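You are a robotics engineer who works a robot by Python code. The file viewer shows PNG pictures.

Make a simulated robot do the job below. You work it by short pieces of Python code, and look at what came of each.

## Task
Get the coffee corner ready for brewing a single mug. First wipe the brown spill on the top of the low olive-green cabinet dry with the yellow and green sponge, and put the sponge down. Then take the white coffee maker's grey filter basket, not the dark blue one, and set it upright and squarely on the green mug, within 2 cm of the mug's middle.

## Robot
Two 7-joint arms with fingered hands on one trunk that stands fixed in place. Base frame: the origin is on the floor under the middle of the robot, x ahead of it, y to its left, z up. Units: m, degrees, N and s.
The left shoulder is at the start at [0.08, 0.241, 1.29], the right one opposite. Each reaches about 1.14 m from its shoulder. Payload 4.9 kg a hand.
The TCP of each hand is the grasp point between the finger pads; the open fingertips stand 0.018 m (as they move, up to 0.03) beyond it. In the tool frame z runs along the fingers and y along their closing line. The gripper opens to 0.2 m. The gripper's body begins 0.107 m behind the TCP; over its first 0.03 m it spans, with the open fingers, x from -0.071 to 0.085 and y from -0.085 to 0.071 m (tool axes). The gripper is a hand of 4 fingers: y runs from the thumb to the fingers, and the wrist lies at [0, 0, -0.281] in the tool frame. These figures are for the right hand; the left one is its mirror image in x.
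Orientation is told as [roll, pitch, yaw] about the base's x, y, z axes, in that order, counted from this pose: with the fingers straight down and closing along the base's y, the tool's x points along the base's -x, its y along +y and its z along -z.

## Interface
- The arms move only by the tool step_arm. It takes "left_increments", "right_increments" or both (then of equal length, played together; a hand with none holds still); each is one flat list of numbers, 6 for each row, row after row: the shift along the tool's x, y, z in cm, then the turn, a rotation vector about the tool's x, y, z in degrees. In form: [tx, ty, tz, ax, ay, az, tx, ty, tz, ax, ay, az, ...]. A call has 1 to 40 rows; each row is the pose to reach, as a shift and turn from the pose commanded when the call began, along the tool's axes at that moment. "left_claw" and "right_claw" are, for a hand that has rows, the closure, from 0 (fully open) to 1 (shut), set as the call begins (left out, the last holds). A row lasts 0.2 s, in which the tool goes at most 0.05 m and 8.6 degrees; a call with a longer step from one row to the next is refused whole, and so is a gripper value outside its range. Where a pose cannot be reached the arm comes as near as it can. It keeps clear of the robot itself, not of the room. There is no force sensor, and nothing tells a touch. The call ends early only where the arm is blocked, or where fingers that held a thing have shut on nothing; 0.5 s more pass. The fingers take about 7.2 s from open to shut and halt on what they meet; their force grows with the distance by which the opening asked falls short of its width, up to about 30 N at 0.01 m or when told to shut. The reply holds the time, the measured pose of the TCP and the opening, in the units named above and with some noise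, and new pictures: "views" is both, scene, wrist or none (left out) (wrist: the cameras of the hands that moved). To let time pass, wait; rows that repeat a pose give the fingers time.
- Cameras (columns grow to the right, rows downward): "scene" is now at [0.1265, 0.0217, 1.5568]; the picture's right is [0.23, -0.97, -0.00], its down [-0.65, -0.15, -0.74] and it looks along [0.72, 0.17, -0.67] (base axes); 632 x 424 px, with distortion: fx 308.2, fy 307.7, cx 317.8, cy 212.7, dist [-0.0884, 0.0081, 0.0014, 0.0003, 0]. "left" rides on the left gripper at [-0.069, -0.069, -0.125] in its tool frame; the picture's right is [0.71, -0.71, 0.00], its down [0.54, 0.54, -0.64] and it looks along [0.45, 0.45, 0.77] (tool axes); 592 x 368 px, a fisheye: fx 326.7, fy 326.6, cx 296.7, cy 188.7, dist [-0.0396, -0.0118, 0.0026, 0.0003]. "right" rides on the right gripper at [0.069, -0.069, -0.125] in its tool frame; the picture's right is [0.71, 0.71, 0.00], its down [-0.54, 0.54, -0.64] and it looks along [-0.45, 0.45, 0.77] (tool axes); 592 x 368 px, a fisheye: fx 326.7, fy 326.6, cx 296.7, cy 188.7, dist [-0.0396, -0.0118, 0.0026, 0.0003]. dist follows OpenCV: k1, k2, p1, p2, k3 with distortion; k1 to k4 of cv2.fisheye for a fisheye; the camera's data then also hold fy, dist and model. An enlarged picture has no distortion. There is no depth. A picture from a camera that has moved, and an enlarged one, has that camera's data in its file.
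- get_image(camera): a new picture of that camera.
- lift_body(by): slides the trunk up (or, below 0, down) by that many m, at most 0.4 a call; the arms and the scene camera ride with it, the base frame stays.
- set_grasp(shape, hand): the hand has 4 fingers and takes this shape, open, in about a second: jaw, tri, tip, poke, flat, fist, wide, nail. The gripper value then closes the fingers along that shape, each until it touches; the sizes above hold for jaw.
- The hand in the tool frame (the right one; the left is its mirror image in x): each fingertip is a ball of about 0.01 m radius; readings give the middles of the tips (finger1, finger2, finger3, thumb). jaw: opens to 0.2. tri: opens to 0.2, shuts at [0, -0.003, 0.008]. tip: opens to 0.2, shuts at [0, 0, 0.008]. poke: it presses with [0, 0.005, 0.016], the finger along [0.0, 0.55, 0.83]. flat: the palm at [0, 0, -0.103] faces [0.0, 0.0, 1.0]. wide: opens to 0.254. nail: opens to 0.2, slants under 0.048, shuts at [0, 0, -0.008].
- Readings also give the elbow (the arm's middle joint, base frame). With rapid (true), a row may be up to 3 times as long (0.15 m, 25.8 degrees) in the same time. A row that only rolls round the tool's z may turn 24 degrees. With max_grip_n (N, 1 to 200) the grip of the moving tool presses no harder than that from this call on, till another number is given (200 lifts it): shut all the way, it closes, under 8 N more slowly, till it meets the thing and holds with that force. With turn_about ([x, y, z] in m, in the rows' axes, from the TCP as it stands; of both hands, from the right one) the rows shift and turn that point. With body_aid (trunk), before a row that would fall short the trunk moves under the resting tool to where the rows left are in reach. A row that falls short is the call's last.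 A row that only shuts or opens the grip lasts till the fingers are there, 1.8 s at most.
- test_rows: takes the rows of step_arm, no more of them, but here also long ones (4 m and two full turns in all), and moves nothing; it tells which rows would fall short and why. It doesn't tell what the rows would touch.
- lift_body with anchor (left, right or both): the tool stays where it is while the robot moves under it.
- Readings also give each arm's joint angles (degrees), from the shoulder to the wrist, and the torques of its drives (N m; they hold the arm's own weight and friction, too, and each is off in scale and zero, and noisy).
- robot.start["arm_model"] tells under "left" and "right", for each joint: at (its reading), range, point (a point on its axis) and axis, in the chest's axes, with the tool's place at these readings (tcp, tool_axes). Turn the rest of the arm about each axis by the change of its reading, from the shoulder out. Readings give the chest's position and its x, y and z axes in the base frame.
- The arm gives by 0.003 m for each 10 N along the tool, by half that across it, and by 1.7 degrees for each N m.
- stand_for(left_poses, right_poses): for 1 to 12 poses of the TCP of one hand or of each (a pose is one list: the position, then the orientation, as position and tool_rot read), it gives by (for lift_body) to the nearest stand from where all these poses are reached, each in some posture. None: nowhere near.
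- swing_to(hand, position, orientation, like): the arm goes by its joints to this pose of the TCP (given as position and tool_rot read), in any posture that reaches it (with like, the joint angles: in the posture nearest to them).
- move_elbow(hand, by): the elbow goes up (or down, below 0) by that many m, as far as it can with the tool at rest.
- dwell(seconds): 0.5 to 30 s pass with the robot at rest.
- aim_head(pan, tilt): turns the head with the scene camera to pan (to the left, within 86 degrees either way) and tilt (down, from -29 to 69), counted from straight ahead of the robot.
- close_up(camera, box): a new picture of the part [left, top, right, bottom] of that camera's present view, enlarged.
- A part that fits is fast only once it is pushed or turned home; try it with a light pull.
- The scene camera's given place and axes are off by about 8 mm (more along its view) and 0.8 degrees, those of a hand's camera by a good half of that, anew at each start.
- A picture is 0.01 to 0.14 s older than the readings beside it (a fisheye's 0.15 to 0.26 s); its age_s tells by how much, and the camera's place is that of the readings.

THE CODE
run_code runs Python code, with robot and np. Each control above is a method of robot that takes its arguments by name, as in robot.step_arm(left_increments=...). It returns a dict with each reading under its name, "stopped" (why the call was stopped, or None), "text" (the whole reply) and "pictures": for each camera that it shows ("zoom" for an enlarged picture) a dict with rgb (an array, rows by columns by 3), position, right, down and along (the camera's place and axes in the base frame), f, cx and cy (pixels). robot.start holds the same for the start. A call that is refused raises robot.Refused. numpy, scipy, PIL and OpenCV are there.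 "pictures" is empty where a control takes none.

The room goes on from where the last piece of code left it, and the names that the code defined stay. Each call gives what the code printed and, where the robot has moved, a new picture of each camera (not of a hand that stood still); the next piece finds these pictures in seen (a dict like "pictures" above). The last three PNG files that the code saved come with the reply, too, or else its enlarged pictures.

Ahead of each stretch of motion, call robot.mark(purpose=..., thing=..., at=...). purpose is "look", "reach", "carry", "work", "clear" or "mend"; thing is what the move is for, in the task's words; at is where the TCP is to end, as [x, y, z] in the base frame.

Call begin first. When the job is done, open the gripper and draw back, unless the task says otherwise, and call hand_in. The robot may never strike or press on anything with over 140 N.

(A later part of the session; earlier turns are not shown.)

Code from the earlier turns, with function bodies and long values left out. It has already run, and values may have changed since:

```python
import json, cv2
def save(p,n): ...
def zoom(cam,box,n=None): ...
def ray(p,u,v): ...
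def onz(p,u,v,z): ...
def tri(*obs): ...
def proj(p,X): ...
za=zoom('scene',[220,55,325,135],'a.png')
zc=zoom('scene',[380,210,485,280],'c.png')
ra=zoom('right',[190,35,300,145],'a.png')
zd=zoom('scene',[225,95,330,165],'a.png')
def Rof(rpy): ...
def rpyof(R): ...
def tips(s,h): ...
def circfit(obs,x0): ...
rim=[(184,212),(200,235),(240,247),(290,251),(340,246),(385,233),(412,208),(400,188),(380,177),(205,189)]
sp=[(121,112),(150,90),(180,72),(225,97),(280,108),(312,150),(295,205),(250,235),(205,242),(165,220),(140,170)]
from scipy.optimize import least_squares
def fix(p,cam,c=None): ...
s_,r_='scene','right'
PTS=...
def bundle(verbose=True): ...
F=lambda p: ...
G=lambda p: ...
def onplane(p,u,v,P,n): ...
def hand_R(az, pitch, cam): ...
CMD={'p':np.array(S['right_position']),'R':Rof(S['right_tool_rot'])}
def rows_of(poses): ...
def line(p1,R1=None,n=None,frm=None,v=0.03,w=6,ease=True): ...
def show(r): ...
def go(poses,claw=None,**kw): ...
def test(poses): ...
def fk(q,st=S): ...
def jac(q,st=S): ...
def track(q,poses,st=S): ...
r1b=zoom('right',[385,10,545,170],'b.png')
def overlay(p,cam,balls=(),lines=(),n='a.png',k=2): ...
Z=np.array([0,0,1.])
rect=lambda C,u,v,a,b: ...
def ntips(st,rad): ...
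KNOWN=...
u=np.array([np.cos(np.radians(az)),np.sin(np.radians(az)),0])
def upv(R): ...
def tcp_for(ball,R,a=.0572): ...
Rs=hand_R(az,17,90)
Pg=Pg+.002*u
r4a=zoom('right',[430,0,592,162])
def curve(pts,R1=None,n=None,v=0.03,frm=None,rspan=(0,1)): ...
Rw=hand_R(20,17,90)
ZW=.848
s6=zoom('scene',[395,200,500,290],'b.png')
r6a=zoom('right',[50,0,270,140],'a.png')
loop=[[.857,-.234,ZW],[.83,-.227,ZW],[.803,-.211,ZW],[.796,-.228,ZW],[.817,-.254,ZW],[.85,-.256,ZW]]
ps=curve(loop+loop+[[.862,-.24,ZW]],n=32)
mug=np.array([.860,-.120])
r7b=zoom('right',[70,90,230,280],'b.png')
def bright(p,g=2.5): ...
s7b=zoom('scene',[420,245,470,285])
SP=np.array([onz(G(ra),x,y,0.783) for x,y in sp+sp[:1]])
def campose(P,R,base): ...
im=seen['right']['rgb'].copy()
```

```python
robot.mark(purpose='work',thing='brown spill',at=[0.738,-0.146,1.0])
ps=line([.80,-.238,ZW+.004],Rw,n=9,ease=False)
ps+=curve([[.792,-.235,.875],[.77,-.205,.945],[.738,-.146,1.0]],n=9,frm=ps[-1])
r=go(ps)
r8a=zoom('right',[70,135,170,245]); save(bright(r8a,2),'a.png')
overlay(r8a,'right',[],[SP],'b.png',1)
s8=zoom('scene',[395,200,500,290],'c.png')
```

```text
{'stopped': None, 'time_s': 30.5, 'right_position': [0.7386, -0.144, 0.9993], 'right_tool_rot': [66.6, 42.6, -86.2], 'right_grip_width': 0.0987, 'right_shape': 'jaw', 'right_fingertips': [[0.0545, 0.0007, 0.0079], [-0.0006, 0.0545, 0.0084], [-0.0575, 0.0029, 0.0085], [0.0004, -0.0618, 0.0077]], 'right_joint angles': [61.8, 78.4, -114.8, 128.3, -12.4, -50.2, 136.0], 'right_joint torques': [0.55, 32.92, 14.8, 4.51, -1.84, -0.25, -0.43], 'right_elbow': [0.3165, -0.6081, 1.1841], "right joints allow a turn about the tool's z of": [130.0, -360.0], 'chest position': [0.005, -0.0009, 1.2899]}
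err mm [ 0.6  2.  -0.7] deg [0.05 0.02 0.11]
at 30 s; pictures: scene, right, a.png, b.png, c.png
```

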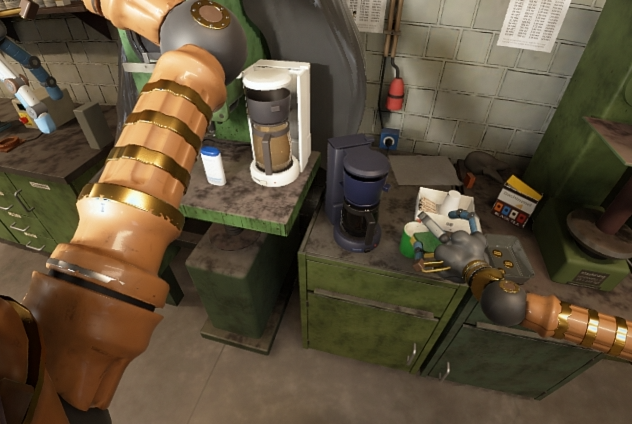

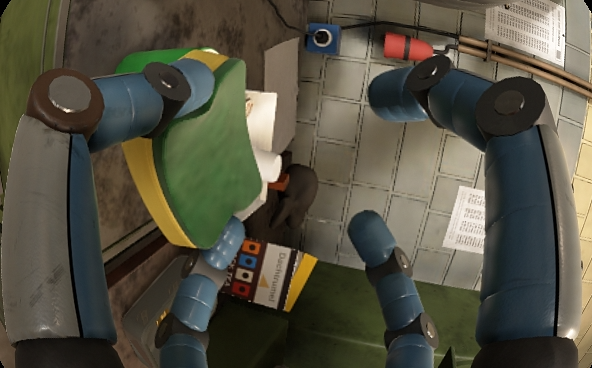

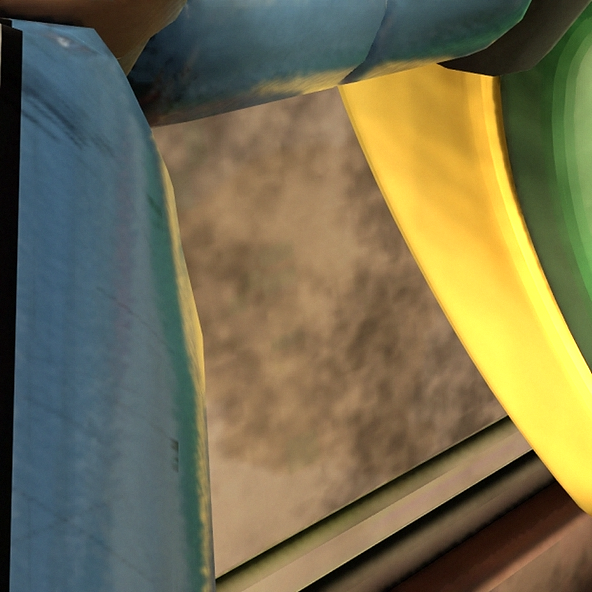

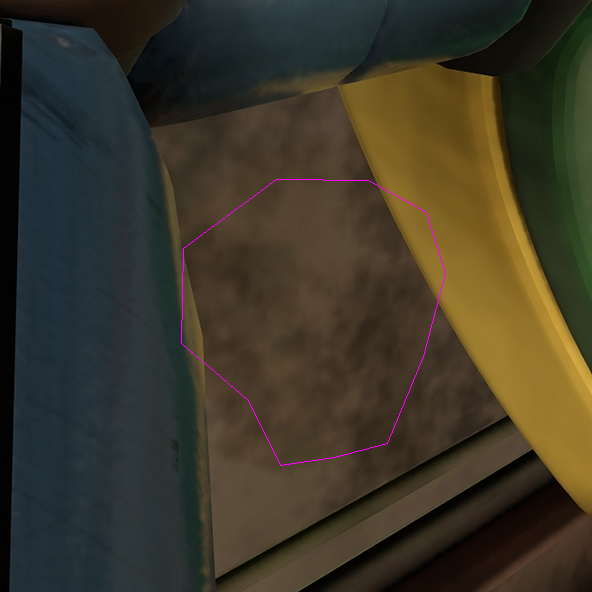

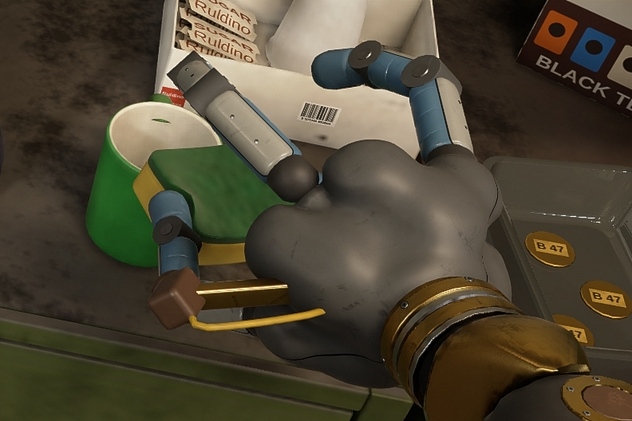

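```python
def topview(p,cam,x0=.74,x1=.92,y0=-.32,y1=-.14,z=.783,n=400):
    xs,ys=np.meshgrid(np.linspace(x1,x0,n),np.linspace(y1,y0,n),indexing='ij')
    uv=proj(fix(p,cam),np.stack([xs.ravel(),ys.ravel(),np.full(n*n,z)],1)).reshape(n,n,2).astype(np.float32)
    return cv2.remap(p['rgb'],uv[...,0],uv[...,1],cv2.INTER_LINEAR)
def chroma(im):
    f=cv2.GaussianBlur(im.astype(np.float32),(0,0),2)+1
    return cv2.applyColorMap(np.clip((f[...,2]/f[...,0]-.35)/.5*255,0,255).astype(np.uint8),cv2.COLORMAP_VIRIDIS)[...,::-1]
A,B,Cc=topview(ra,'right'),topview(r8a,'right'),topview(zc,'scene')
br=lambda a:np.clip(a*2.2,0,255).astype(np.uint8)
save(np.vstack([np.hstack([br(A),br(B),br(Cc)]),np.hstack([chroma(A),chroma(B),chroma(Cc)])]),'a.png')
```

```text
at 30 s; pictures: a.png
```

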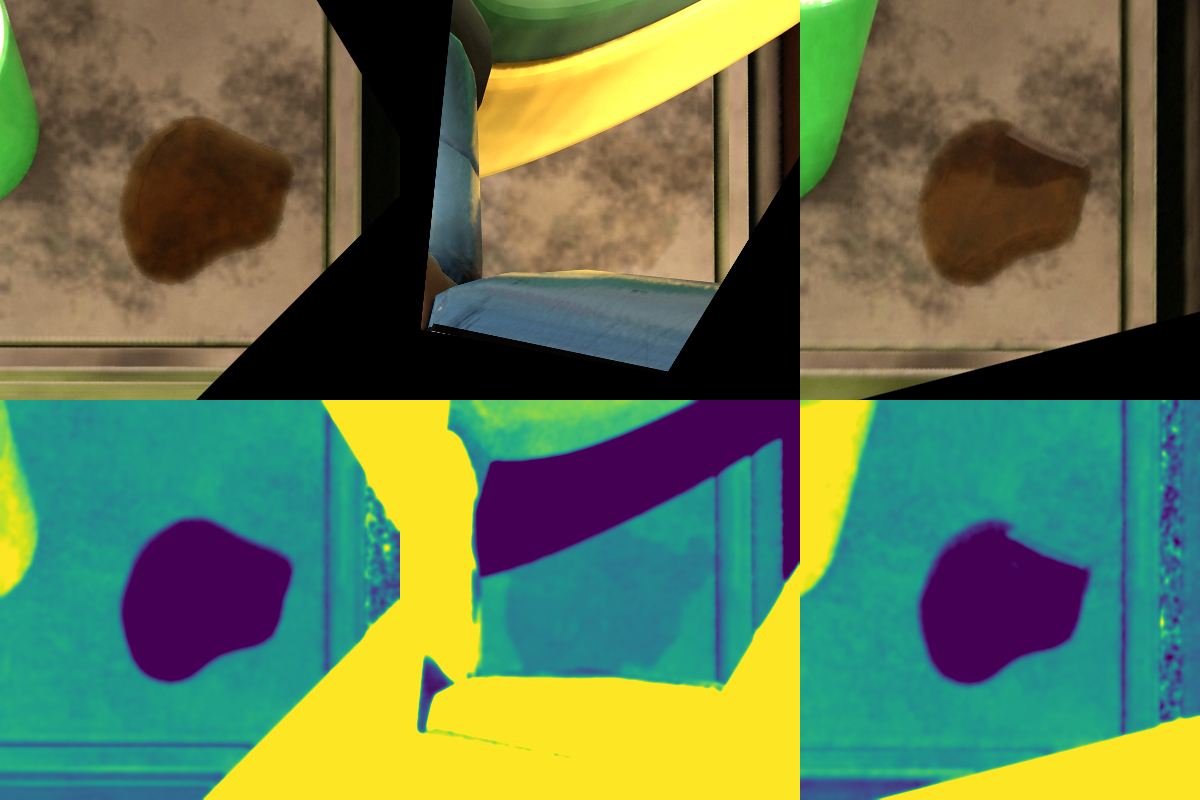

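```python
def tint(p,cam='right'):
    B=topview(p,cam).astype(float); f=lambda s:(B[s][...,2].sum()/B[s][...,0].sum()).round(4)
    return dict(mid=f(np.s_[190:250,160:240]),left=f(np.s_[195:240,120:150]),far=f(np.s_[150:180,210:280]),out1=f(np.s_[240:270,290:310]),out2=f(np.s_[100:125,270:310]),out3=f(np.s_[190:250,88:100]))
print(tint(ra));print(tint(r8a))
print(topview(ra,'right')[190:240,160:240].mean((0,1)),topview(r8a,'right')[190:240,160:240].mean((0,1)))
robot.dwell(seconds=6)
r8b=zoom('right',[70,135,170,245]);print(tint(r8b))
B2=topview(r8b,'right')
save(np.vstack([np.hstack([br(B),br(B2)]),np.hstack([chroma(B),chroma(B2)])]),'a.png')
```

```text
{'mid': np.float64(0.1235), 'left': np.float64(0.2398), 'far': np.float64(0.2182), 'out1': np.float64(0.6078), 'out2': np.float64(0.5977), 'out3': np.float64(0.618)}
{'mid': np.float64(0.5657), 'left': np.float64(0.5707), 'far': np.float64(0.5613), 'out1': np.float64(0.6223), 'out2': np.float64(0.6046), 'out3': np.float64(0.6325)}
[28.0345  13.27475  3.3275 ] [75.8075  60.55825 42.9475 ]
{'mid': np.float64(0.5921), 'left': np.float64(0.5974), 'far': np.float64(0.5851), 'out1': np.float64(0.6231), 'out2': np.float64(0.6082), 'out3': np.float64(0.6351)}
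at 36 s; pictures: scene, a.png
```

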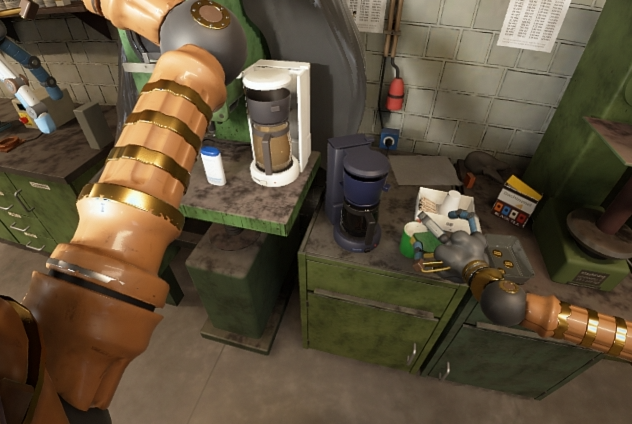

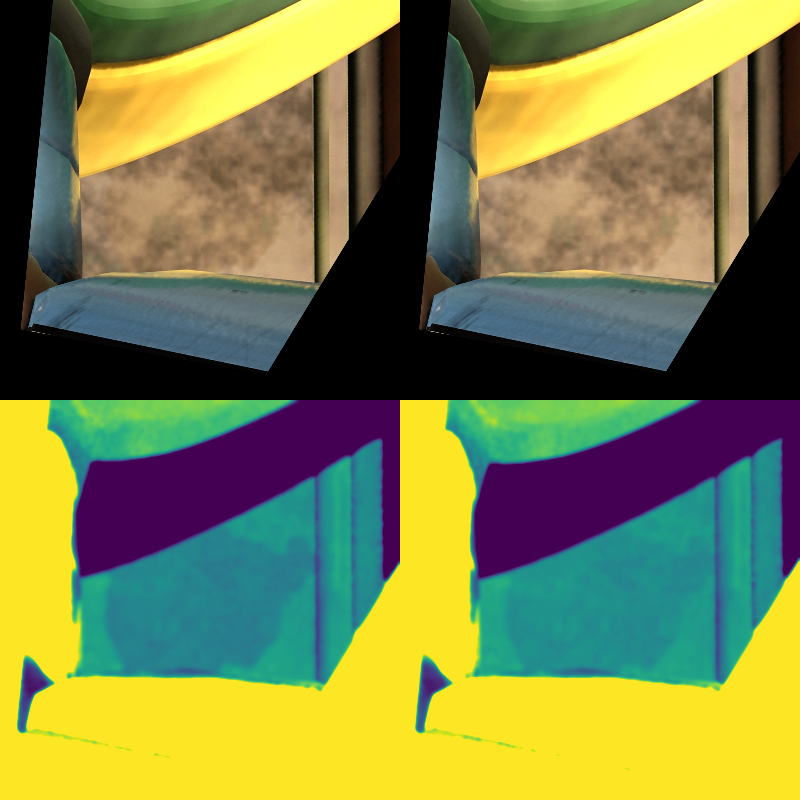

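```python
Pd=Pg-.022*u; Pd[2]=1.027
robot.mark(purpose='carry',thing='yellow and green sponge',at=Pd.round(3).tolist())
ps=curve([[.71,0.0,1.05],[.715,.17,1.07],[.758,.325,1.062],Pd],Rs,v=.028)
print(np.array([p for p,_ in ps]).round(3)[-9:])
r=go(ps)
```

```text
[[0.718 0.188 1.072]
 [0.725 0.224 1.075]
 [0.733 0.257 1.077]
 [0.742 0.286 1.074]
 [0.751 0.311 1.068]
 [0.761 0.331 1.058]
 [0.77  0.347 1.047]
 [0.778 0.359 1.036]
 [0.784 0.368 1.027]]
{'stopped': None, 'time_s': 41.4, 'right_position': [0.7852, 0.3678, 1.0249], 'right_tool_rot': [66.6, 42.2, -94.3], 'right_grip_width': 0.0987, 'right_shape': 'jaw', 'right_fingertips': [[0.0545, 0.0007, 0.0079], [-0.0006, 0.0545, 0.0084], [-0.0575, 0.0029, 0.0085], [0.0004, -0.0618, 0.0077]], 'right_joint angles': [-13.5, 72.5, -90.5, 76.8, -0.7, -78.4, 136.0], 'right_joint torques': [1.59, 49.58, 14.63, 2.27, -2.11, -0.05, -0.36], 'right_elbow': [0.4821, -0.1004, 1.1555], "right joints allow a turn about the tool's z of": [70.0, -350.0], 'chest position': [0.0062, 0.0023, 1.2902]}
err mm [ 1.4  0.1 -2.1] deg [-0.35  0.04  0.26]
at 41 s; pictures: scene, right
```

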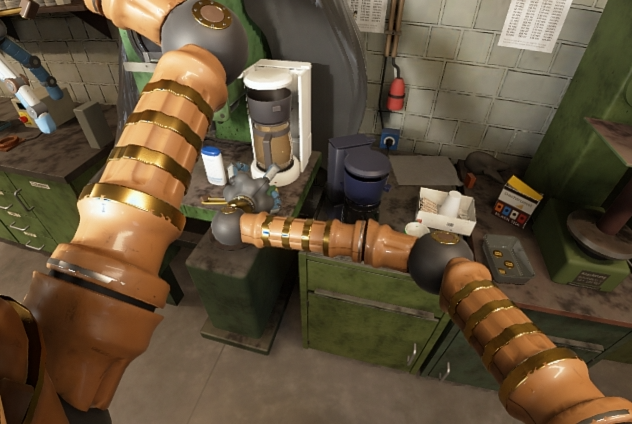

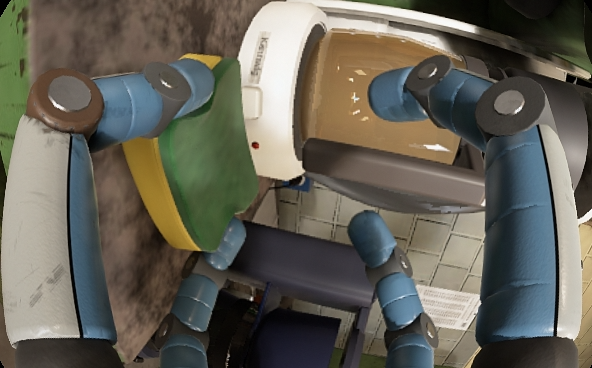

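```python
robot.mark(purpose='clear',thing='yellow and green sponge',at=(Pd+.018*Z).round(3).tolist())
ps=line(Pd+.018*Z,Rs,n=9,ease=False)
r=go(ps,claw=0.15)
print(tips(r,'right'))
t1=zoom('scene',[262,88,310,120],'a.png')
```

```text
{'stopped': None, 'time_s': 43.5, 'right_position': [0.7846, 0.3681, 1.0441], 'right_tool_rot': [66.6, 42.2, -94.3], 'right_grip_width': 0.1698, 'right_shape': 'jaw', 'right_fingertips': [[0.0952, 0.0002, 0.0084], [-0.0005, 0.0956, 0.0075], [-0.0948, 0.0005, 0.0077], [-0.0006, -0.0948, 0.0084]], 'right_joint angles': [-13.2, 73.8, -90.0, 78.0, 0.6, -79.3, 135.1], 'right_joint torques': [0.41, 50.25, 15.56, 2.11, -2.14, -0.04, -0.5], 'right_elbow': [0.491, -0.1047, 1.1671], "right joints allow a turn about the tool's z of": [70.0, -350.0], 'chest position': [0.0064, 0.0023, 1.2902]}
err mm [ 0.8  0.4 -0.9] deg [-0.35  0.04  0.26]
[[0.79781326 0.43995374 1.10571242]
 [0.82502762 0.30759388 1.1065538 ]
 [0.78671011 0.29926566 0.97849542]
 [0.75926038 0.43041354 0.97677329]]
at 44 s; pictures: scene, right, a.png
```

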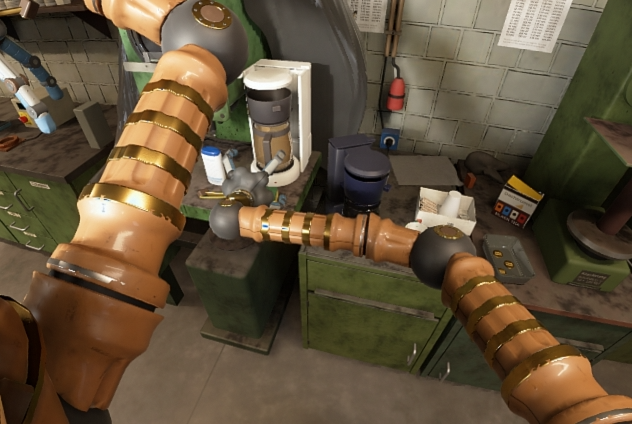

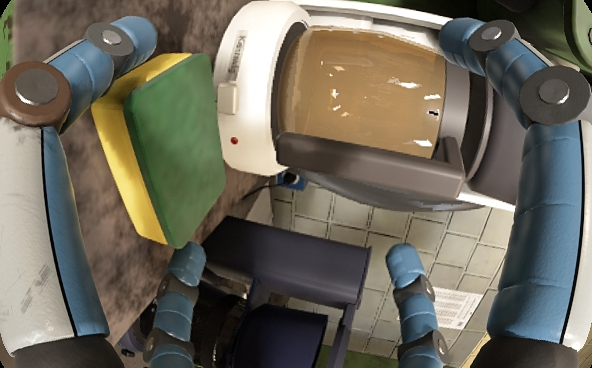

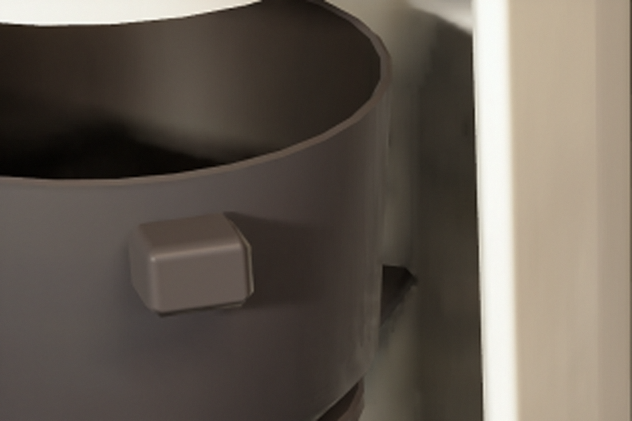

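```python
for nm,a,b in[('face TL',(152,252),(273,475)),('face TR',(246,245),(251,502)),('face BR',(248,304),(218,494)),('face BL',(156,313),(238,471)),('root TL',(134,222),(274,447))]:
    print(nm,tri((F(t1),*a),(G(r1b),*b)))
def circ3(obs,x0,fixxy=None):
    t=np.linspace(0,2*np.pi,721)
    def full(q): return np.r_[fixxy,q] if fixxy is not None else q
    def res(q):
        q=full(q);X=np.stack([q[0]+q[3]*np.cos(t),q[1]+q[3]*np.sin(t),np.full_like(t,q[2])],1);out=[]
        for p,pts in obs:
            uv=proj(p,X);A=uv[:-1];D=uv[1:]-A
            for pt in pts:
                k=np.clip(((pt-A)*D).sum(1)/(D*D).sum(1),0,1);out.append(np.linalg.norm(A+D*k[:,None]-pt,axis=1).min()/p['f']*1000)
        return out
    s=least_squares(res,x0,x_scale=.01);return full(s.x).round(4),np.abs(s.fun).max().round(2)
print('ring',circ3([(F(zd),[(172,165),(200,184),(260,196),(320,192),(365,172),(385,148)]),(G(r1b),[(150,210),(132,240),(113,300),(96,380),(85,440),(112,385),(133,310)])],[.94,.37,1.16,.055]))
print('rim',circ3([(F(za),rim),(G(r4a),[(308,396),(319,425),(314,460),(298,497),(284,522)])],[.94,.37,1.24,.064]))
print('lid',circ3([(F(za),[(175,160),(215,181),(280,190),(340,186),(385,172),(411,148)]),(G(r4a),[(325,408),(360,393),(388,420),(382,470),(350,520),(305,565)])],[.94,.37,1.28,.066]))
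```

```text
face TL (array([0.8715, 0.3379, 1.2215]), [0.0001, 0.0001])
face TR (array([0.8828, 0.3212, 1.2209]), [0.0006, 0.0006])
face BR (array([0.8836, 0.322 , 1.2075]), [0.0006, 0.0006])
face BL (array([0.8703, 0.3376, 1.2085]), [0.0002, 0.0002])
root TL (array([0.8844, 0.3465, 1.2218]), [0.0004, 0.0004])
ring (array([0.9456, 0.3769, 1.1513, 0.0573]), np.float64(7.5))
rim (array([0.9454, 0.3764, 1.2302, 0.0655]), np.float64(2.79))
lid (array([0.9452, 0.3771, 1.2632, 0.0651]), np.float64(6.02))
at 44 s; pictures: none, as the robot has not moved
```

```python
AX=np.array([.9454,.3766,1.2146]); AZ=34.5
dd=np.array([np.cos(np.radians(AZ)),np.sin(np.radians(AZ)),0]); ll=np.array([-dd[1],dd[0],0])
Rb=hand_R(AZ,-7,135)
Pc=CMD['p']-.02*u+.045*Z
robot.mark(purpose='clear',thing='yellow and green sponge',at=Pc.round(3).tolist())
r=go(line(Pc,Rs,n=4))
Ppre=AX-.135*dd
robot.mark(purpose='reach',thing='grey filter basket',at=(AX-.082*dd).round(3).tolist())
ps=curve([[.775,.32,1.18],Ppre],Rb,n=20,rspan=(0.05,.9))
t=robot.test_rows(right_increments=rows_of(ps))['text'];print(t)
if t.startswith('every row'): r=go(ps,claw=0.76)
```

```text
{'stopped': None, 'time_s': 44.8, 'right_position': [0.7644, 0.3639, 1.0895], 'right_tool_rot': [66.6, 42.2, -94.3], 'right_grip_width': 0.1698, 'right_shape': 'jaw', 'right_fingertips': [[0.0952, 0.0002, 0.0084], [-0.0005, 0.0956, 0.0075], [-0.0948, 0.0005, 0.0077], [-0.0006, -0.0948, 0.0084]], 'right_joint angles': [-12.1, 76.3, -88.3, 83.7, 3.1, -84.0, 132.8], 'right_joint torques': [0.08, 50.88, 15.82, 1.52, -2.29, -0.04, -0.36], 'right_elbow': [0.4972, -0.1095, 1.1829], "right joints allow a turn about the tool's z of": [80.0, -350.0], 'chest position': [0.0061, 0.0032, 1.29]}
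err mm [ 0.2  0.3 -0.5] deg [-0.35  0.04  0.26]
every row is in reach
right fingertips at the last pose, as now bent (base frame): [[0.787, 0.383, 1.215], [0.831, 0.298, 1.31], [0.894, 0.226, 1.215], [0.85, 0.311, 1.121]]
{'stopped': None, 'time_s': 49.9, 'right_position': [0.8348, 0.3008, 1.2147], 'right_tool_rot': [96.8, -0.2, -55.5], 'right_grip_width': 0.0478, 'right_shape': 'jaw', 'right_fingertips': [[0.034, 0.0005, 0.0074], [-0.0001, 0.0348, 0.0075], [-0.0337, -0.0001, 0.0079], [-0.0001, -0.0335, 0.0081]], 'right_joint angles': [6.0, 94.4, -107.9, 93.0, -18.2, -56.4, 116.9], 'right_joint torques': [0.89, 49.35, 17.01, -1.95, -1.78, -1.51, -0.42], 'right_elbow': [0.5284, -0.2502, 1.311], "right joints allow a turn about the tool's z of": [260.0, -320.0], 'chest position': [0.0069, 0.0032, 1.2886]}
err mm [0.7 0.7 0.1] deg [-0.28  0.05 -0.  ]
at 50 s; pictures: scene, right
```

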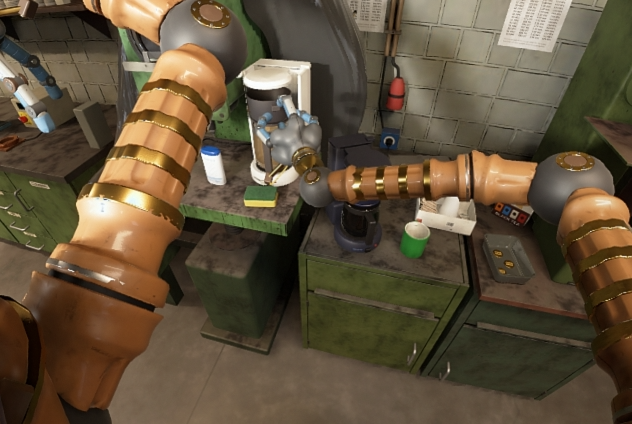

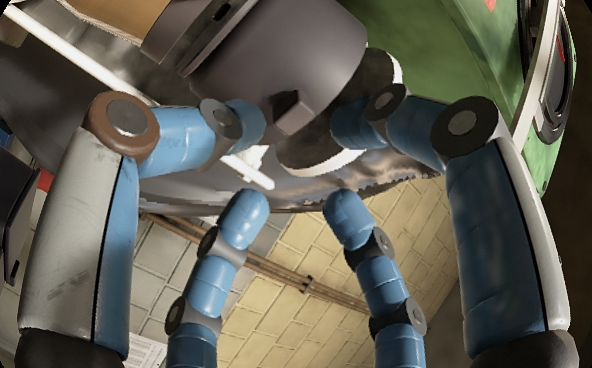

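```python
st9=r; r9=seen['right']
s9=zoom('scene',[380,210,485,280]); save(bright(s9,1.8),'a.png'); print(tint(s9,'scene'),tint(zc,'scene'))
r9a=zoom('right',[235,55,355,175],'b.png')
r9b=zoom('right',[150,0,420,240],'c.png')
s9b=zoom('scene',[235,70,325,140])
```

```text
{'mid': np.float64(0.5879), 'left': np.float64(0.5921), 'far': np.float64(0.5734), 'out1': np.float64(0.6066), 'out2': np.float64(0.5971), 'out3': np.float64(0.6133)} {'mid': np.float64(0.2597), 'left': np.float64(0.2794), 'far': np.float64(0.36), 'out1': np.float64(0.6038), 'out2': np.float64(0.5965), 'out3': np.float64(0.6159)}
at 50 s; pictures: a.png, b.png, c.png
```

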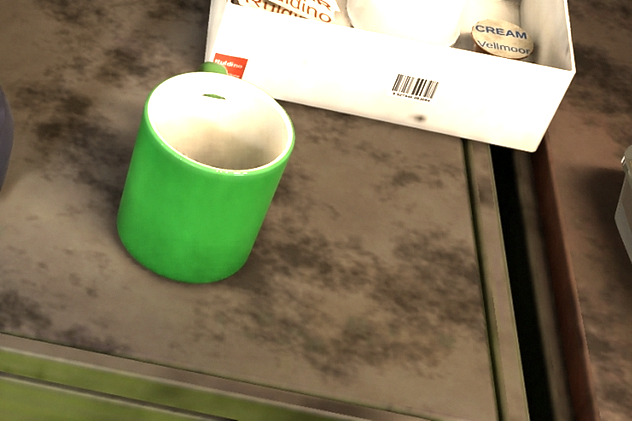

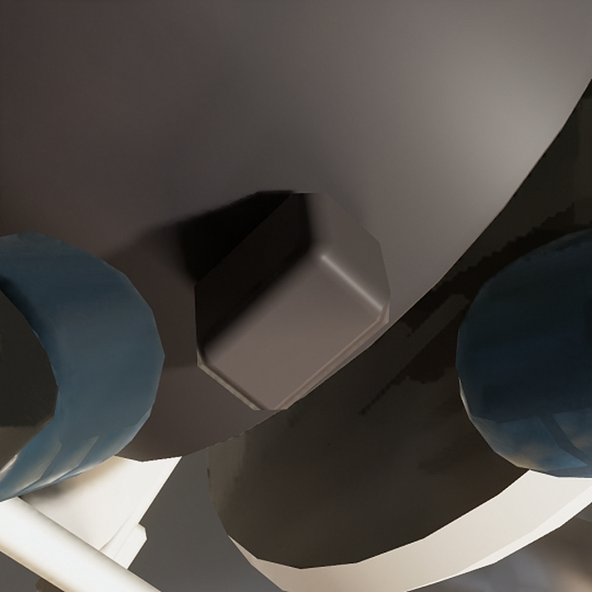

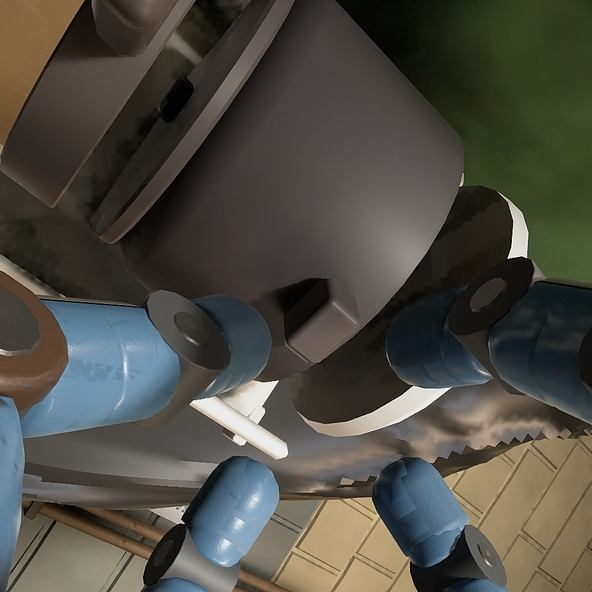

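```python
def chroma2(im):
    f=cv2.GaussianBlur(im.astype(np.float32),(0,0),3)+1
    return cv2.applyColorMap(np.clip((f[...,2]/f[...,0]-.54)/.12*255,0,255).astype(np.uint8),cv2.COLORMAP_VIRIDIS)[...,::-1]
B3=topview(s9,'scene')
save(np.vstack([np.hstack([br(Cc),br(B3),br(B2)]),np.hstack([chroma2(Cc),chroma2(B3),chroma2(B2)])]),'a.png')
save(s9b,'b.png')
for nm,a,b,c in[('face TL',(152,252),(273,475),(383,308)),('face TR',(246,245),(251,502),(267,405)),('face BR',(248,304),(218,494),(206,360)),('face BL',(156,313),(238,471),(323,256))]:
    X,e=tri((F(t1),*a),(G(r1b),*b),(G(r9a),*c)); X2=onplane(G(r9a),*c,AX-.083*dd,dd)
    print(nm,X,e,np.round([(X-AX)@dd,(X-AX)@ll,(X-AX)[2]],4),np.round([(X2-AX)@ll,(X2-AX)[2]],4))
print('rim',circ3([(F(za),rim),(G(r4a),[(308,396),(319,425),(314,460),(298,497),(284,522)]),(G(r9b),[(463,150),(460,190),(432,245),(395,290),(300,372),(275,380)])],[.94,.37,1.24,.064]))
print('lid',circ3([(F(za),[(175,160),(215,181),(280,190),(340,186),(385,172),(411,148)]),(G(r9b),[(470,186),(497,191),(514,225),(410,388),(365,415),(325,423),(298,410)])],[.94,.37,1.28,.066]))
print('spout',tri((G(r9b),173,98),(G(r1b),104,334)))
print('plate',circ3([(G(r9b),[(88,228),(99,238),(135,200),(195,122),(250,40)]),(G(r1b),[(150,210),(85,440),(112,385),(133,310)])],[.94,.37,1.16,.055]))
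print('plate top',circ3([(G(r9b),[(113,243),(160,200),(215,125),(270,42)])],[1.16,.057],fixxy=AX[:2]))
```

```text
face TL [0.8706 0.3384 1.2215] [0.0008, 0.0005, 0.0012] [-0.0833  0.0109  0.0069] [0.012 0.007]
face TR [0.882 0.322 1.221] [0.0014, 0.0001, 0.0015] [-0.0832 -0.0091  0.0064] [-0.0075  0.0064]
face BR [0.8811 0.3222 1.2086] [0.0016, 0.0015, 0.002] [-0.0838 -0.0084 -0.006 ] [-0.0079 -0.0038]
face BL [0.8685 0.3379 1.2091] [0.0008, 0.0012, 0.0014] [-0.0853  0.0117 -0.0055] [ 0.0119 -0.0034]
rim (array([0.9419, 0.375 , 1.2294, 0.066 ]), np.float64(15.44))
lid (array([0.9397, 0.3767, 1.2648, 0.0645]), np.float64(4.09))
spout (array([0.9401, 0.3766, 1.1473]), [0.0015, 0.0015])
plate (array([ 3.5387, -0.0236,  1.4997,  2.6231]), np.float64(26.24))
plate top (array([0.9454, 0.3766, 1.1597, 0.0525]), np.float64(2.67))
at 50 s; pictures: a.png, b.png
```

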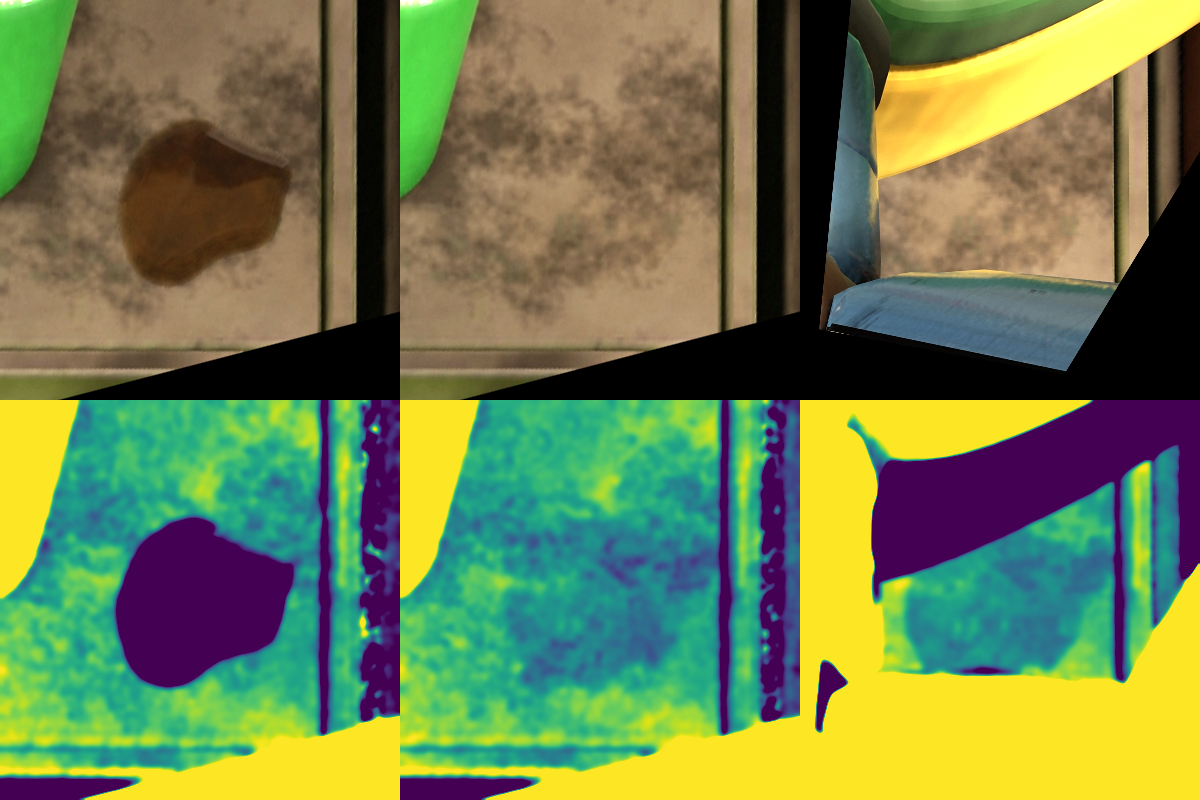

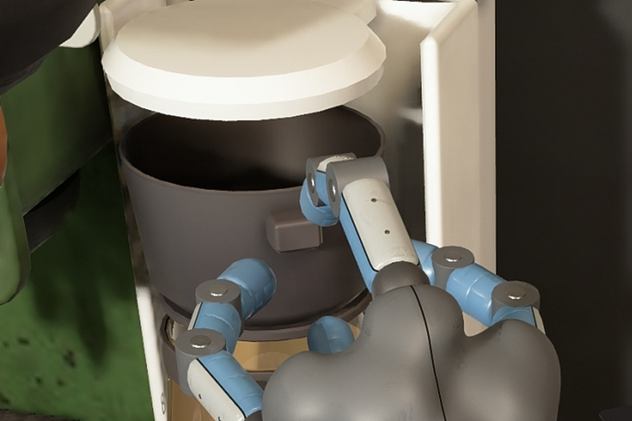

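```python
T9=ntips(st9,.034)
print(proj(G(r9b),T9),proj(F(s9b),T9))
KNOWN+=[(r9b,r_,432,340,T9[0]),(r9b,r_,407,492,T9[1]),(r9b,r_,245,491,T9[2]),(r9b,r_,224,340,T9[3]),(s9b,s_,253,281,T9[0]),(s9b,s_,323,203,T9[1]),(s9b,s_,331,338,T9[3])]*2
for nm,a,b,c,d in[('tTL',(152,252),(273,475),(383,308),(278,226)),('tTR',(246,245),(251,502),(267,405),(319,222)),('tBR',(248,302),(218,494),(206,360),(320,246)),('tBL',(156,310),(238,471),(323,256),(279,249))]:
    PTS[nm]=[(t1,s_,*a),(r1b,r_,*b),(r9a,r_,*c),(s9b,s_,*d)]
PTS['cheektop'].append((r9b,r_,284,452))
PTS['spout']=[(r9b,r_,173,98),(r1b,r_,104,334)]
W=bundle()
TF=np.mean([W[k] for k in('tTL','tTR','tBR','tBL')],0);print(TF,(TF-AX)@dd,(TF-AX)@ll)
print(proj(G(r9b),T9),proj(F(s9b),T9))
print(tri((G(r9a),295,332),(F(s9b),299,236)))
X=onplane(G(r9a),305,193,TF+.011*ll,ll);print('root BL',(X-TF)@dd,(X-TF)[2])
X=onplane(G(r9a),374,238,TF+.012*ll,ll);print('root TL',(X-TF)@dd,(X-TF)[2])
X=onplane(G(r9a),323,256,TF+.011*ll,ll);print('face BL',(X-TF)@dd,(X-TF)[2])
```

```text
[[429.9200773  342.82528291]
 [410.21182001 491.99338012]
 [244.64914567 491.17894479]
 [227.09096422 341.81787408]] [[248.02799285 281.59736465]
 [318.20903813 200.91485915]
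 [393.18838744 260.58381807]
 [324.44865946 336.72673428]]
mugrim [ 0.8587 -0.1193  0.8765] [0.1, 0.1]
mugmark [ 0.8941 -0.119   0.8634] [0.0, 0.0]
spilltip [ 0.8424 -0.2701  0.7829] [0.5, 0.3]
redlabel [ 0.9884 -0.1413  0.8065] [0.3, 0.2]
blueled [8.323e-01 2.000e-04 8.028e-01] [0.2, 0.2]
whiteled [0.8639 0.3478 0.9723] [0.6, 1.4, 0.5]
sp_tnr [0.7847 0.3229 0.9813] [1.3, 0.7, 0.5]
cheek [0.965  0.291  0.9537] [0.2, 0.1]
tank [1.0849 0.2911 1.0475] [0.7, 0.4]
cabR [ 0.7605 -0.3001  0.7829] [0.7, 0.4]
socket [1.4864 0.0106 0.8402] [0.1, 0.9, 0.5]
tablecorner [0.7125 0.2621 0.9488] [1.3, 0.7, 0.1]
label [0.8648 0.4128 0.9729] [0.2, 0.1]
tabface [0.8743 0.3322 1.2169] [0.8, 0.2]
cheektop [0.9661 0.2932 1.2787] [0.3, 1.2, 1.1]
hbot [0.8392 0.3475 1.0158] [0.2, 0.1]
sp_tfr [0.8404 0.3343 0.9834] [0.0, 0.0]
sp_tfl [0.822  0.4237 0.9829] [0.1, 0.0]
sp_tnl [0.7663 0.4128 0.9792] [0.4, 0.9, 0.2]
barcode [ 0.9869 -0.2493  0.8141] [0.5, 0.4, 0.3]
boxTR [ 0.9897 -0.3299  0.8472] [0.7, 0.2]
cuptop [ 1.0871 -0.2554  0.8777] [0.7, 0.3, 0.2]
teadot [ 1.1323 -0.4427  0.8252] [0.1, 0.1]
held_fl [ 0.8458 -0.1909  0.8447] [0.1, 0.0]
held_flb [ 0.844  -0.1857  0.8148] [0.4, 0.1]
tTL [0.8695 0.3393 1.2217] [0.4, 1.2, 0.8, 0.4]
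tTR [0.8808 0.3231 1.2213] [0.4, 1.5, 0.8, 0.5]
tBR [0.8796 0.3227 1.2097] [0.4, 3.5, 1.2, 0.3]
tBL [0.8678 0.3386 1.2099] [0.3, 2.1, 0.6, 0.8]
spout [0.9417 0.3772 1.1484] [0.6, 2.6]
scene [-6.9  5.7 -7.1] [ 0.42  0.   -1.01]
right [ 0.2  0.8 13.2] [ 0.69  0.11 -0.29]
[0.87440881 0.33092687 1.21565321] -0.08437524780064823 0.002569431537246257
[[428.83877007 342.41623416]
 [408.96214857 490.45981496]
 [244.68947789 489.41558919]
 [227.96592537 340.9634766 ]] [[253.26047772 281.42863913]
 [323.50985947 201.08391491]
 [397.94622287 260.74443076]
 [329.15498841 336.57746335]]
(array([0.8746, 0.3309, 1.2156]), [0.0004, 0.0004])
root BL 0.009740861030190152 -0.008158386921275795
root TL 0.012442054494026408 0.0036860732565098253
face BL -0.0037969308856498603 -0.006775571107426215
at 50 s; pictures: none, as the robot has not moved
```

```python
Pt=AX-.0872*dd+.003*ll; Pt[2]=1.2142
robot.mark(purpose='reach',thing='grey filter basket',at=Pt.round(3).tolist())
r=go(line(Pt-[.0005,.0005,0],Rb,n=6),claw=0.82)
st10=r
r10a=zoom('right',[215,70,380,235],'a.png')
s10=zoom('scene',[255,80,315,125],'b.png')
r10b=zoom('right',[120,0,440,260],'c.png')
print(((tips(r,'right')-TF)@np.stack([dd,ll,Z],1)).round(4))
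```

```text
{'stopped': None, 'time_s': 51.4, 'right_position': [0.8711, 0.3287, 1.2133], 'right_tool_rot': [96.8, -0.2, -55.5], 'right_grip_width': 0.0356, 'right_shape': 'jaw', 'right_fingertips': [[0.0273, -0.0007, 0.0079], [-0.0003, 0.0278, 0.0075], [-0.028, -0.0005, 0.0082], [0.0001, -0.027, 0.0085]], 'right_joint angles': [1.8, 92.9, -107.3, 83.3, -19.1, -51.1, 117.9], 'right_joint torques': [1.84, 52.32, 17.05, -2.35, -1.52, -1.44, -0.39], 'right_elbow': [0.5282, -0.2158, 1.3024], "right joints allow a turn about the tool's z of": [270.0, -320.0], 'chest position': [0.0065, 0.0026, 1.2901]}
err mm [-0.2 -0.5 -0.9] deg [-0.28  0.05 -0.  ]
[[ 0.0039  0.0273 -0.0022]
 [ 0.0002 -0.0002  0.0261]
 [ 0.0042 -0.028  -0.0018]
 [ 0.0076  0.     -0.0282]]
at 51 s; pictures: scene, right, a.png, b.png, c.png
```

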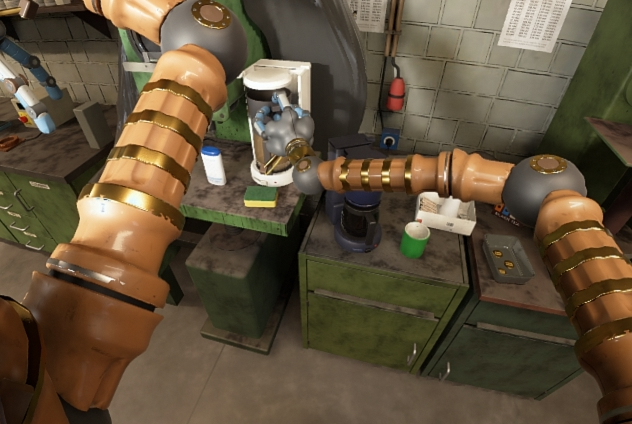

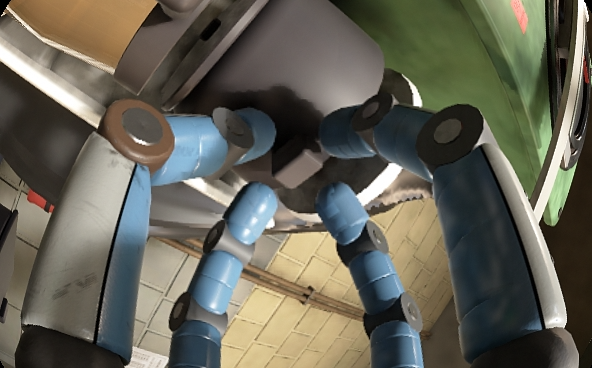

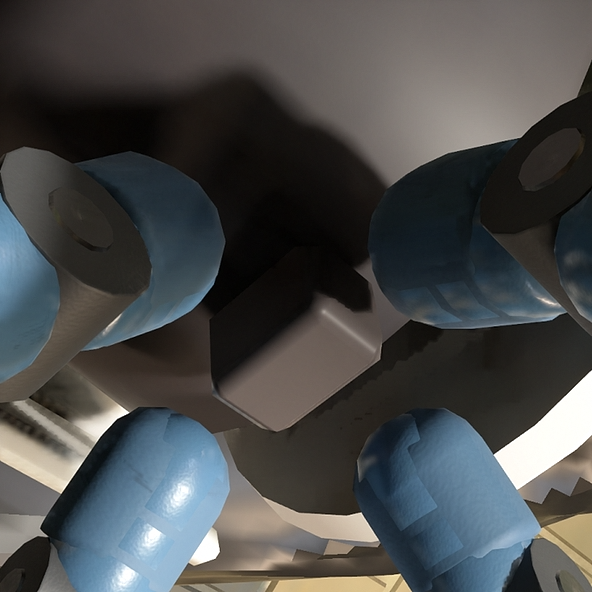

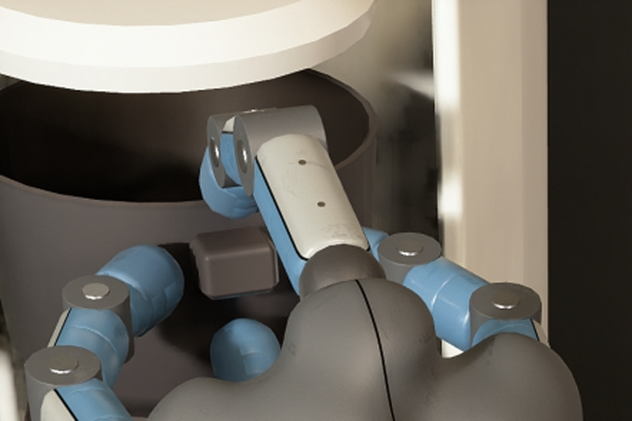

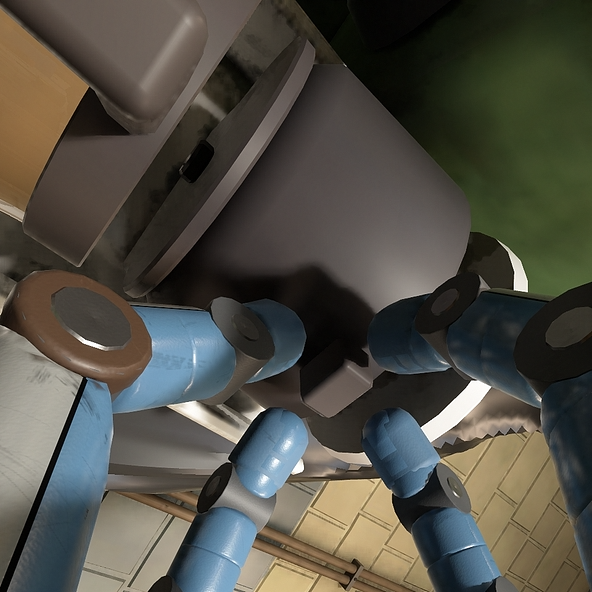

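```python
Bm=np.stack([dd,ll,Z],1)
for nm,a,b,c in[('face',(297,365),(242,273),(295,332)),('rootTL',(368,282),(193,237),(374,238)),('faceBL',(326,311),(210,293),(323,256))]:
    X,e=tri((G(r10a),*a),(F(s10),*b));X2,e2=tri((G(r10a),*a),(G(r9a),*c));print(nm,((X-TF)@Bm).round(4),e,((X2-TF)@Bm).round(4),e2)
rimf=circ3([(F(s9b),[(120,152),(135,174),(180,189),(240,193),(290,189),(385,147),(372,122),(345,106),(150,115)]),(G(r9b),[(463,160),(460,190),(432,245),(395,290),(300,372),(275,380)]),(G(r10b),[(470,220),(466,248),(452,275)]),(G(r10a),[(410,320),(385,343),(235,430)])],[.94,.37,1.23,.064]);print(rimf,((rimf[0][:3]-TF)@Bm).round(4))
def silh(p,pts,c):
    out=[]
    for x,y in pts:
        o,d=ray(p,x,y);k=((c[:2]-o[:2])@d[:2])/(d[:2]@d[:2]);X=o+k*d;out.append((round(float(np.linalg.norm(X[:2]-c[:2])),4),round(float(X[2]),4)))
    return out
print(silh(G(r10b),[(346,65),(405,132),(462,196)],rimf[0]),silh(G(r9b),[(125,272),(337,0)],rimf[0]))
print('plate',silh(G(r10b),[(301,36),(313,47),(124,287),(136,297)],rimf[0]),'spout',silh(G(r10b),[(201,140),(181,171),(213,150),(192,183)],rimf[0]))
```

```text
face [ 0.0022 -0.0008 -0.0013] [0.0, 0.0] [ 0.008  -0.0033  0.0032] [0.0009, 0.0009]
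rootTL [0.0174 0.0098 0.0053] [0.0004, 0.0004] [0.0164 0.0103 0.0051] [0.0008, 0.0008]
faceBL [ 0.0012  0.0093 -0.0059] [0.0005, 0.0005] [ 0.0042  0.0079 -0.0035] [0.0007, 0.0007]
(array([0.9433, 0.377 , 1.2321, 0.0654]), np.float64(10.31)) [ 0.0829 -0.0011  0.0164]
[(0.0597, 1.1675), (0.0616, 1.1976), (0.064, 1.2323)] [(0.0595, 1.1683), (0.0616, 1.1701)]
plate [(0.0544, 1.1516), (0.0551, 1.1564), (0.0545, 1.1521), (0.0551, 1.1573)] spout [(0.0067, 1.1459), (0.0066, 1.1463), (0.007, 1.1509), (0.0073, 1.1515)]
at 51 s; pictures: none, as the robot has not moved
```

```python
Rb=hand_R(AZ,-4,135)
r=go(line(CMD['p']+.0046*dd+.0008*Z,Rb,n=2))
print(((tips(r,'right')-TF)@Bm).round(4))
r=go([(CMD['p'],Rb)]*3,claw=1.0)
print(((tips(r,'right')-TF)@Bm).round(4))
r11a=zoom('right',[215,70,380,235],'a.png')
s11=zoom('scene',[235,70,325,140],'b.png')
r11b=zoom('right',[120,0,440,260],'c.png')
```

```text
{'stopped': None, 'time_s': 52.3, 'right_position': [0.8743, 0.332, 1.2137], 'right_tool_rot': [94.1, -0.3, -55.4], 'right_grip_width': 0.0356, 'right_shape': 'jaw', 'right_fingertips': [[0.0273, -0.0007, 0.0079], [-0.0003, 0.0278, 0.0075], [-0.028, -0.0005, 0.0082], [0.0001, -0.027, 0.0085]], 'right_joint angles': [1.4, 94.7, -107.8, 83.2, -14.3, -49.6, 116.5], 'right_joint torques': [1.35, 51.92, 15.99, -3.2, -1.6, -1.46, -0.48], 'right_elbow': [0.5266, -0.2127, 1.3164], "right joints allow a turn about the tool's z of": [270.0, -320.0], 'chest position': [0.0062, 0.0021, 1.2901]}
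err mm [-0.8  0.2 -1.3] deg [-0.19 -0.25  0.1 ]
[[ 0.0084  0.0283 -0.0022]
 [ 0.006   0.0008  0.0263]
 [ 0.0088 -0.027  -0.0017]
 [ 0.0109  0.0009 -0.0283]]
{'stopped': None, 'time_s': 54.0, 'right_position': [0.8753, 0.3312, 1.214], 'right_tool_rot': [94.1, -0.3, -55.4], 'right_grip_width': 0.0136, 'right_shape': 'jaw', 'right_fingertips': [[0.0183, -0.0001, 0.0079], [-0.0005, 0.0153, 0.0076], [-0.0188, -0.0001, 0.0084], [-0.0002, -0.0139, 0.0064]], 'right_joint angles': [1.4, 94.7, -107.9, 83.0, -14.3, -49.5, 116.5], 'right_joint torques': [0.96, 52.11, 16.8, -3.16, -1.7, -1.67, -0.4], 'right_elbow': [0.5266, -0.2127, 1.3164], "right joints allow a turn about the tool's z of": [270.0, -320.0], 'chest position': [0.0063, 0.0021, 1.2902]}
err mm [ 0.2 -0.6 -1. ] deg [-0.19 -0.25  0.1 ]
[[ 0.0087  0.018  -0.0013]
 [ 0.0074 -0.0007  0.0142]
 [ 0.0093 -0.0191 -0.0011]
 [ 0.0083 -0.0005 -0.0151]]
at 54 s; pictures: scene, right, a.png, b.png, c.png
```

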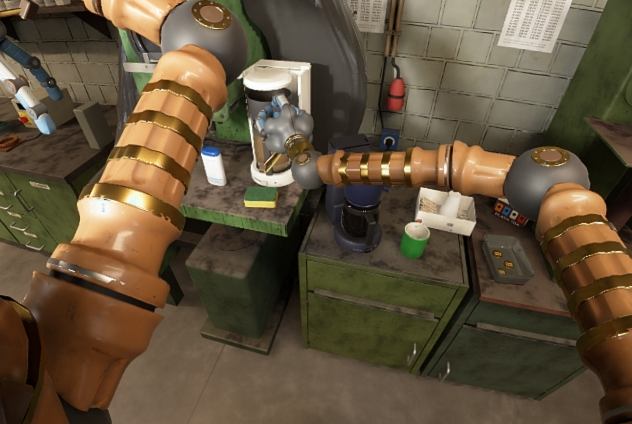

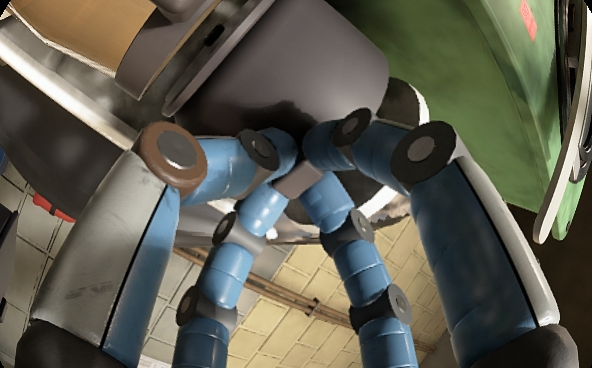

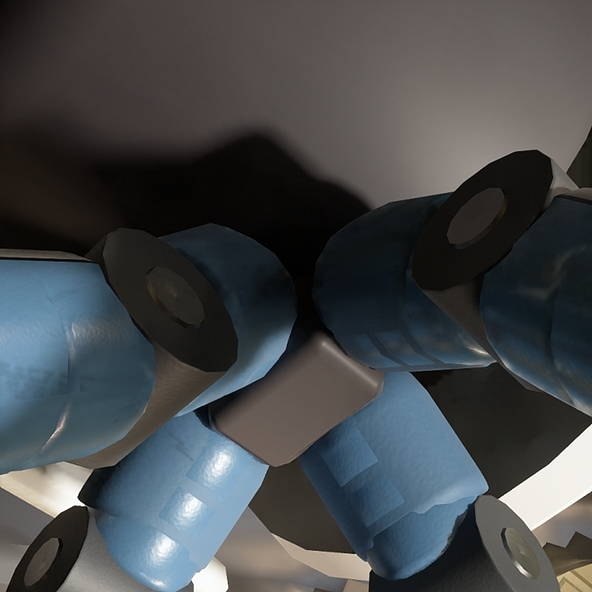

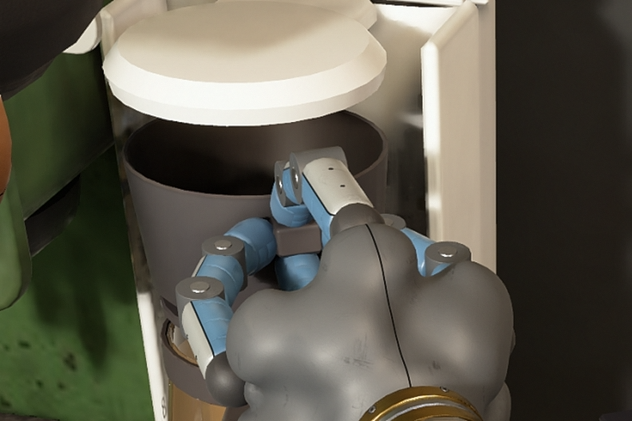

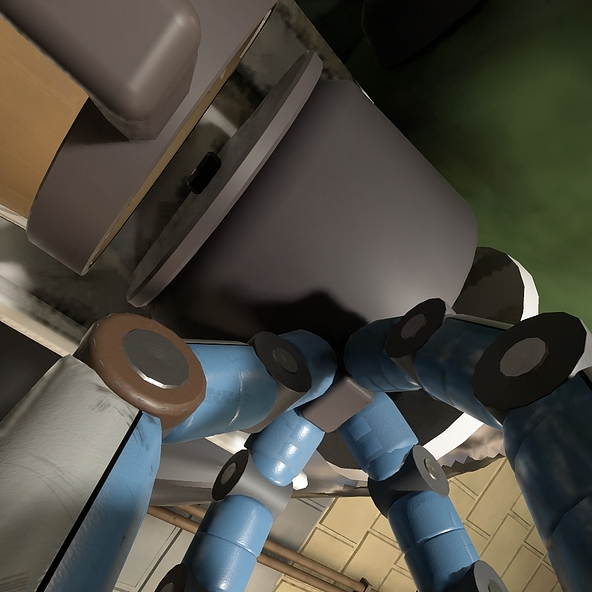

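```python
st11=r; Pgrip=np.array(r['right_position']); Rgrip=Rof(r['right_tool_rot'])
robot.mark(purpose='carry',thing='grey filter basket',at=[0.79,-0.165,0.935])
r=go(line(CMD['p']+.018*Z,Rb,n=4))
print(((tips(r,'right')-TF)@Bm).round(4))
r12a=zoom('right',[215,70,380,235],'a.png')
s12=zoom('scene',[235,70,325,140],'b.png')
r12b=zoom('right',[120,0,440,260],'c.png')
```

```text
{'stopped': None, 'time_s': 55.1, 'right_position': [0.8761, 0.3312, 1.2323], 'right_tool_rot': [93.9, 0.0, -55.6], 'right_grip_width': 0.0137, 'right_shape': 'jaw', 'right_fingertips': [[0.0183, -0.0001, 0.0079], [-0.0005, 0.0153, 0.0076], [-0.0188, -0.0001, 0.0084], [-0.0002, -0.0139, 0.0064]], 'right_joint angles': [1.7, 95.8, -106.8, 83.5, -12.3, -49.1, 115.0], 'right_joint torques': [0.55, 52.92, 18.23, -3.41, -1.72, -1.51, -0.35], 'right_elbow': [0.5246, -0.2153, 1.3254], "right joints allow a turn about the tool's z of": [260.0, -320.0], 'chest position': [0.0063, 0.0021, 1.2901]}
err mm [ 1.  -0.6 -0.7] deg [-0.06  0.08 -0.1 ]
[[ 0.0095  0.0176  0.0171]
 [ 0.0081 -0.0012  0.0324]
 [ 0.0099 -0.0195  0.0171]
 [ 0.0089 -0.0009  0.0032]]
at 55 s; pictures: scene, right, a.png, b.png, c.png
```

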